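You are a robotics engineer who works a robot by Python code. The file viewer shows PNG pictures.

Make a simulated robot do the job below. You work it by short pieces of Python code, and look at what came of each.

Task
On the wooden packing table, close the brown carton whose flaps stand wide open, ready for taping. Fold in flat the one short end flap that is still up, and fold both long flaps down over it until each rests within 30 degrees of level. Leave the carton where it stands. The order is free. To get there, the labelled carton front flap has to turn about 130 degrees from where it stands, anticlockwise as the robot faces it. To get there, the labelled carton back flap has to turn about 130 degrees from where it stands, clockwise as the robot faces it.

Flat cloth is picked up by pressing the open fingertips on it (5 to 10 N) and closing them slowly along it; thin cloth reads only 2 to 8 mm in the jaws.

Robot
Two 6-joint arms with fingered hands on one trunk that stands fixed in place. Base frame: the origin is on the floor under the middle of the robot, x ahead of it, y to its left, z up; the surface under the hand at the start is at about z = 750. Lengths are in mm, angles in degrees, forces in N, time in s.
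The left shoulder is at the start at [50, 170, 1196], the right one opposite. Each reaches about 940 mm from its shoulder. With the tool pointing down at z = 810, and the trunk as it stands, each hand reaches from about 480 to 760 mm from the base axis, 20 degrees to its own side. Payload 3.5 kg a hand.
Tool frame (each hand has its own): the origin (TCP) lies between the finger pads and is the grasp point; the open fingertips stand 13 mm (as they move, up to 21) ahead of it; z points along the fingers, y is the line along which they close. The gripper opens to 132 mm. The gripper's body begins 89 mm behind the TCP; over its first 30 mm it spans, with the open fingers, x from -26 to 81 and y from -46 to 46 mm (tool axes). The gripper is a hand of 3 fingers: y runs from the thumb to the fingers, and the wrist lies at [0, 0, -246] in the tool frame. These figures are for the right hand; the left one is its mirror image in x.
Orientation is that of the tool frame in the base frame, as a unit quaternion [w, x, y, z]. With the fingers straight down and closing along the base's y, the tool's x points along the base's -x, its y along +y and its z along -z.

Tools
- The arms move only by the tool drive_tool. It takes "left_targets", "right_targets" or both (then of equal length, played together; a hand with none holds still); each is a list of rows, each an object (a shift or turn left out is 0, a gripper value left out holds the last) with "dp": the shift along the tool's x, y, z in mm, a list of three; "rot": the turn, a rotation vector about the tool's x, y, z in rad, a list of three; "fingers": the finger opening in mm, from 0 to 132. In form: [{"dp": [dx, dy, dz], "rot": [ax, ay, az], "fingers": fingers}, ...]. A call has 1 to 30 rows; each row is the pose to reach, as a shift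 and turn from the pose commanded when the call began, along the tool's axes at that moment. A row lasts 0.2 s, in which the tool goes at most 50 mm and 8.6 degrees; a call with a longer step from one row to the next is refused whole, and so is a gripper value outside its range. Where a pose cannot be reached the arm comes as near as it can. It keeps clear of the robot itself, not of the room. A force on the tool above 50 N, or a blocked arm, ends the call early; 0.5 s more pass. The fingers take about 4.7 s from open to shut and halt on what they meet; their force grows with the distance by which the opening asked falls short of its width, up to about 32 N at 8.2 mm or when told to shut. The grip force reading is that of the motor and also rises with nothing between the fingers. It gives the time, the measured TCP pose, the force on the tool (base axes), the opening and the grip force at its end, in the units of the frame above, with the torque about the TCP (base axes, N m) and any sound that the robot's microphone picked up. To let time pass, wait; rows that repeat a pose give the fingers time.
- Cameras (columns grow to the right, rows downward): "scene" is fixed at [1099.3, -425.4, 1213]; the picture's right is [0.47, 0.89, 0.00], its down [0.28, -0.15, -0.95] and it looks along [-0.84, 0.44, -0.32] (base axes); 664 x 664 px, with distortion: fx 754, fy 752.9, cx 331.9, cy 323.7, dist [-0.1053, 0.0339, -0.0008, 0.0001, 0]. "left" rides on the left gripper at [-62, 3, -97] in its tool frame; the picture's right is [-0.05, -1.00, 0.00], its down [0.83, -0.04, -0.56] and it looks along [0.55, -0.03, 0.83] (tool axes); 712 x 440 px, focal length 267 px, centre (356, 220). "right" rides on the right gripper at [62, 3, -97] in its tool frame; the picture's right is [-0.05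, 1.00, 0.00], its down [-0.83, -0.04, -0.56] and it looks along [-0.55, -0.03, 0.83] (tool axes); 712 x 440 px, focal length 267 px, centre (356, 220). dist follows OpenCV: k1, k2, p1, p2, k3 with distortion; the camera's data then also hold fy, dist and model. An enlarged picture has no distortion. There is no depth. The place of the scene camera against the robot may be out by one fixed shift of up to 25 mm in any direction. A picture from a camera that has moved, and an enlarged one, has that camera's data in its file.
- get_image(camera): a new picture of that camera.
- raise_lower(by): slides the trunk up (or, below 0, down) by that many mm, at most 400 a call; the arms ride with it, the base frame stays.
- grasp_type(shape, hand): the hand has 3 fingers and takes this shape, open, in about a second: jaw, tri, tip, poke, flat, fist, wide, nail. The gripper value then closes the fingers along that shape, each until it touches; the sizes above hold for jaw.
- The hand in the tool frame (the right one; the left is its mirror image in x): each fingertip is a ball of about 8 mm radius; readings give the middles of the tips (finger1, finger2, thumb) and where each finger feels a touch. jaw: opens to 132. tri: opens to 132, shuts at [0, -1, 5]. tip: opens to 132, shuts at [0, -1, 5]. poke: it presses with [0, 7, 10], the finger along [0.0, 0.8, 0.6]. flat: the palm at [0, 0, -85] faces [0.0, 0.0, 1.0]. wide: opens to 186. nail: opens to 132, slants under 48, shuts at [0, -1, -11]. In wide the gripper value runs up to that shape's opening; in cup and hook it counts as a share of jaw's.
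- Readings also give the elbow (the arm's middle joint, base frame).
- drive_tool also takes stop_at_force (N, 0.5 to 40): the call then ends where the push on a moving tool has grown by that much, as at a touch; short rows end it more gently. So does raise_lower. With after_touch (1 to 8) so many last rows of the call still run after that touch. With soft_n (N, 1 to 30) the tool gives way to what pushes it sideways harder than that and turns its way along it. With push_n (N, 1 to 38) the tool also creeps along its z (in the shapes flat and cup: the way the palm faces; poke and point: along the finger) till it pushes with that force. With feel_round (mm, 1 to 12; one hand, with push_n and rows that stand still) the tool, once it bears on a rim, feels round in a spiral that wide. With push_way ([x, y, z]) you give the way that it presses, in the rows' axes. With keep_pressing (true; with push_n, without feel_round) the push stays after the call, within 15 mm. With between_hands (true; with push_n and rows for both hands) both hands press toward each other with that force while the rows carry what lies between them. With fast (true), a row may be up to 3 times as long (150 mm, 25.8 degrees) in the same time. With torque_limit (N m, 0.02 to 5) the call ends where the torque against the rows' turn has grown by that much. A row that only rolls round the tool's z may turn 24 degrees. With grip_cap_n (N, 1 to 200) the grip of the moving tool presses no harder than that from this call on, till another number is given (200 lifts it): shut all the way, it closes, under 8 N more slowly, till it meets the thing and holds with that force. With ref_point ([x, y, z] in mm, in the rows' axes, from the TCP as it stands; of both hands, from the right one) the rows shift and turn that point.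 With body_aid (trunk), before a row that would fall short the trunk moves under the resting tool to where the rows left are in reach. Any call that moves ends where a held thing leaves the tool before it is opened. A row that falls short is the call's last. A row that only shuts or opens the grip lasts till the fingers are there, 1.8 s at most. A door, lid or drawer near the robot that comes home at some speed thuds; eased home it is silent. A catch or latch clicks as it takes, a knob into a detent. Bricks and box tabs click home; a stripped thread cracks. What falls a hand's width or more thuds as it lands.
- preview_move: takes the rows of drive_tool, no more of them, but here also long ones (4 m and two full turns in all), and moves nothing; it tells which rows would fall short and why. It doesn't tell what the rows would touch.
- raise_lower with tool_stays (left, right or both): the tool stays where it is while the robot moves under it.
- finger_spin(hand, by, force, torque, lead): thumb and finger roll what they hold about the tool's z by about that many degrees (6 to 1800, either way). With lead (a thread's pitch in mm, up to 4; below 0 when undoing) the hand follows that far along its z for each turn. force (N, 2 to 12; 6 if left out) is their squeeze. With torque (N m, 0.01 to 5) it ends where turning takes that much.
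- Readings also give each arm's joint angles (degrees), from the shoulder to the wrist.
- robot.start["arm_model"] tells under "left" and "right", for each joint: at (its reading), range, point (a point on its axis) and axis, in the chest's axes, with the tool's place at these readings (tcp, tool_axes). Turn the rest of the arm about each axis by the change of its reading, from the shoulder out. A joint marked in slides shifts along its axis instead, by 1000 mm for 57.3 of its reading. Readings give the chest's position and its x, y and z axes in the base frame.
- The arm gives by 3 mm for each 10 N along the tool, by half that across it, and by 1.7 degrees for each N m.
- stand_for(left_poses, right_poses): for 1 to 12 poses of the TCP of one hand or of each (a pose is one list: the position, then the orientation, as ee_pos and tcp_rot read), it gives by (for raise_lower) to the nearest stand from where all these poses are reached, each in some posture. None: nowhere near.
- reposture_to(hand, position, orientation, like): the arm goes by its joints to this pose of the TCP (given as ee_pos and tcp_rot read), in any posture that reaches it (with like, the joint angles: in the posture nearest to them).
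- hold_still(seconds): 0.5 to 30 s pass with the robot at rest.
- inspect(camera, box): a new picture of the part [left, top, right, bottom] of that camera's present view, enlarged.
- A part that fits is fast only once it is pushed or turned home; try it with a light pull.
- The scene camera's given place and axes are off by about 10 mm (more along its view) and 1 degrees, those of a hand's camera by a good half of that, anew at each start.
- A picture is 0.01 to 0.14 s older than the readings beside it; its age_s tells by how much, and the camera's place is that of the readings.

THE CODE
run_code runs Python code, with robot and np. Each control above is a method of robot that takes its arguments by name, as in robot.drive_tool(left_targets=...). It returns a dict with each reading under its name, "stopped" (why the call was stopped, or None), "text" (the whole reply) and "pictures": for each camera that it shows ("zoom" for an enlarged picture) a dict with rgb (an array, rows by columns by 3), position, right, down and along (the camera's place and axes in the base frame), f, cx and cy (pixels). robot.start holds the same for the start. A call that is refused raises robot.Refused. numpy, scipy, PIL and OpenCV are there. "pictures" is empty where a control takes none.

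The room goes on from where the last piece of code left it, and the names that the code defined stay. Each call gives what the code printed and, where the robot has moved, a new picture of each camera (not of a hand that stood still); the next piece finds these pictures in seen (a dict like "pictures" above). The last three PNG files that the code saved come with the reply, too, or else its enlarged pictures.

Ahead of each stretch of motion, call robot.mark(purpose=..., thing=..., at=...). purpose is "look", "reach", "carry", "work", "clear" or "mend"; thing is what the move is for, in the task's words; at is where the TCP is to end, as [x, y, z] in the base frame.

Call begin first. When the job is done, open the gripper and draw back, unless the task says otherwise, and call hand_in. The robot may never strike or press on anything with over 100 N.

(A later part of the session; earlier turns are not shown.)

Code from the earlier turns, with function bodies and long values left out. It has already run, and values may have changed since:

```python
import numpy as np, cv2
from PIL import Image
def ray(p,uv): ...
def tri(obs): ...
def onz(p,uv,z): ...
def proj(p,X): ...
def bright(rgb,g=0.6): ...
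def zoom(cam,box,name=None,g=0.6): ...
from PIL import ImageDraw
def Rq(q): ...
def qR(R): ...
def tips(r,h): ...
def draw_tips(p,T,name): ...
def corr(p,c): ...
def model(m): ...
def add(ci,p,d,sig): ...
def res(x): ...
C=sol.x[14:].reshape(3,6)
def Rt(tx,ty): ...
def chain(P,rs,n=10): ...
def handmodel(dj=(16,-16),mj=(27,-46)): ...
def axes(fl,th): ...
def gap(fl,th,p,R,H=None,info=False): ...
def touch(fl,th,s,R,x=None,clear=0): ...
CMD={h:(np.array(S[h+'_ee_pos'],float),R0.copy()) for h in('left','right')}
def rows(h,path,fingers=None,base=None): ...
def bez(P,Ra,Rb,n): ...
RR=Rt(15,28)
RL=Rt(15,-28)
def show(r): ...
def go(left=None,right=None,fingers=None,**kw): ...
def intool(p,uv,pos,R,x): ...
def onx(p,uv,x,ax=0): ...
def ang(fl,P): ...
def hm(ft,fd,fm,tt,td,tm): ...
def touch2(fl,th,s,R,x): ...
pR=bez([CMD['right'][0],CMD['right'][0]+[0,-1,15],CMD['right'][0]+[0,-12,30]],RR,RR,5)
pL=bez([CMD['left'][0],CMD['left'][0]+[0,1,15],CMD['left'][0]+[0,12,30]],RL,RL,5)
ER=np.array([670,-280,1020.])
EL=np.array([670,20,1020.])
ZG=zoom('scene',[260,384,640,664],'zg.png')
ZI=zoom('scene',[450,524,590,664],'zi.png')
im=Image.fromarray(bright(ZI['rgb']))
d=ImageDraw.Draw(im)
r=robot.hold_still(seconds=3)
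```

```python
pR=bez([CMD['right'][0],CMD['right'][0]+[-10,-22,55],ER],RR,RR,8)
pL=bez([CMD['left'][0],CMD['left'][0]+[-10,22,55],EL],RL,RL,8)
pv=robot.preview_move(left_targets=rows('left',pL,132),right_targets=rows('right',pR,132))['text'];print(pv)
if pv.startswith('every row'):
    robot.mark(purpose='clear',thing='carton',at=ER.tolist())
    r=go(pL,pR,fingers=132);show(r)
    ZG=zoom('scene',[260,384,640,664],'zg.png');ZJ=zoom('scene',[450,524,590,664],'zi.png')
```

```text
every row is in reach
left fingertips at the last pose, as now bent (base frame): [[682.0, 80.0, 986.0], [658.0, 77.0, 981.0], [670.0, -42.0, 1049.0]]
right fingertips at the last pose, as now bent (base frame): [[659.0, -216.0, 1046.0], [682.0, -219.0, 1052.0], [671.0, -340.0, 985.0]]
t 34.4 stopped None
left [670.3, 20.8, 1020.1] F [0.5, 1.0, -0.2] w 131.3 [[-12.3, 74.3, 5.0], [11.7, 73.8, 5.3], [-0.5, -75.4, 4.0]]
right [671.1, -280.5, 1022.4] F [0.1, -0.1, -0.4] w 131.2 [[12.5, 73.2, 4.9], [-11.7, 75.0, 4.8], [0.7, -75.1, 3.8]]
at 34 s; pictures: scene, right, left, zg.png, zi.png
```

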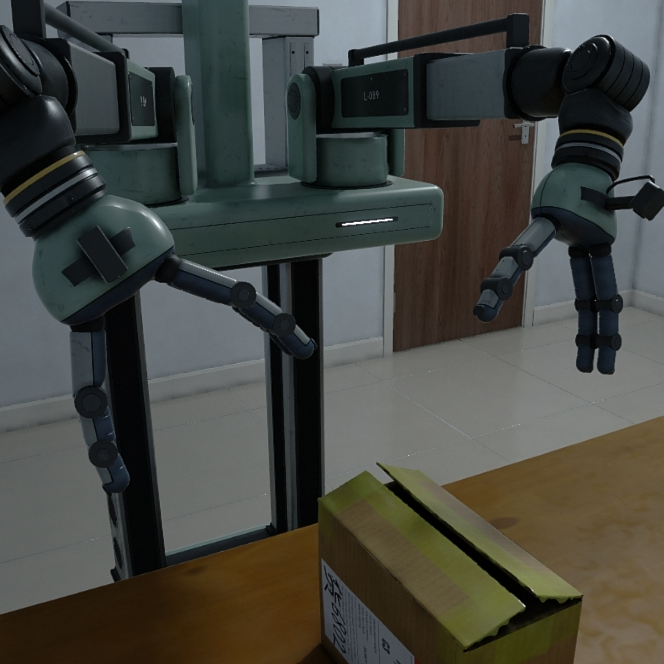

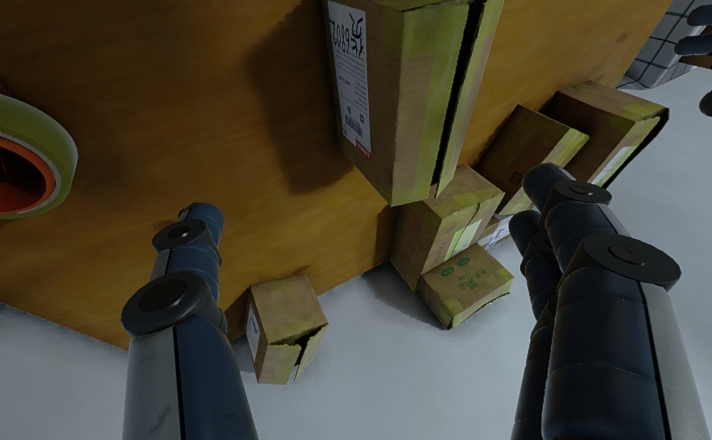

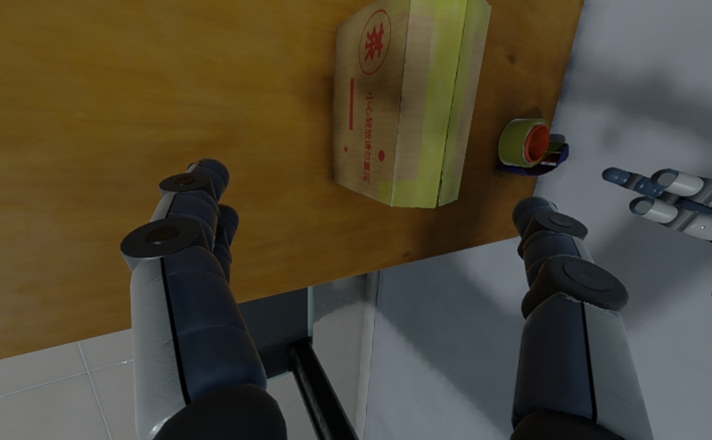

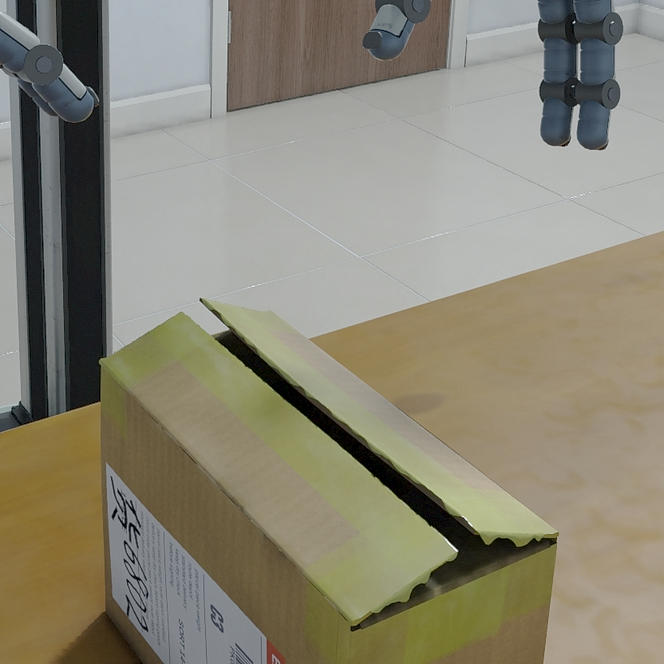

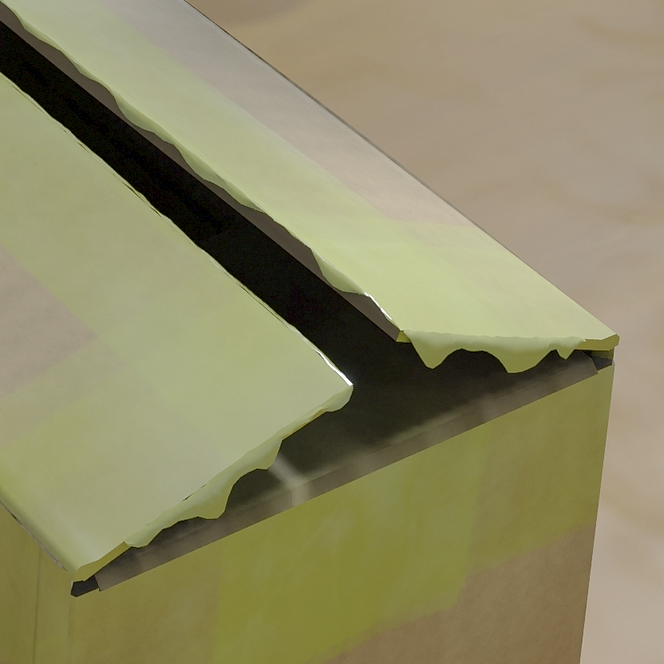

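Request:
hand_in()

```text
Handed in.
```

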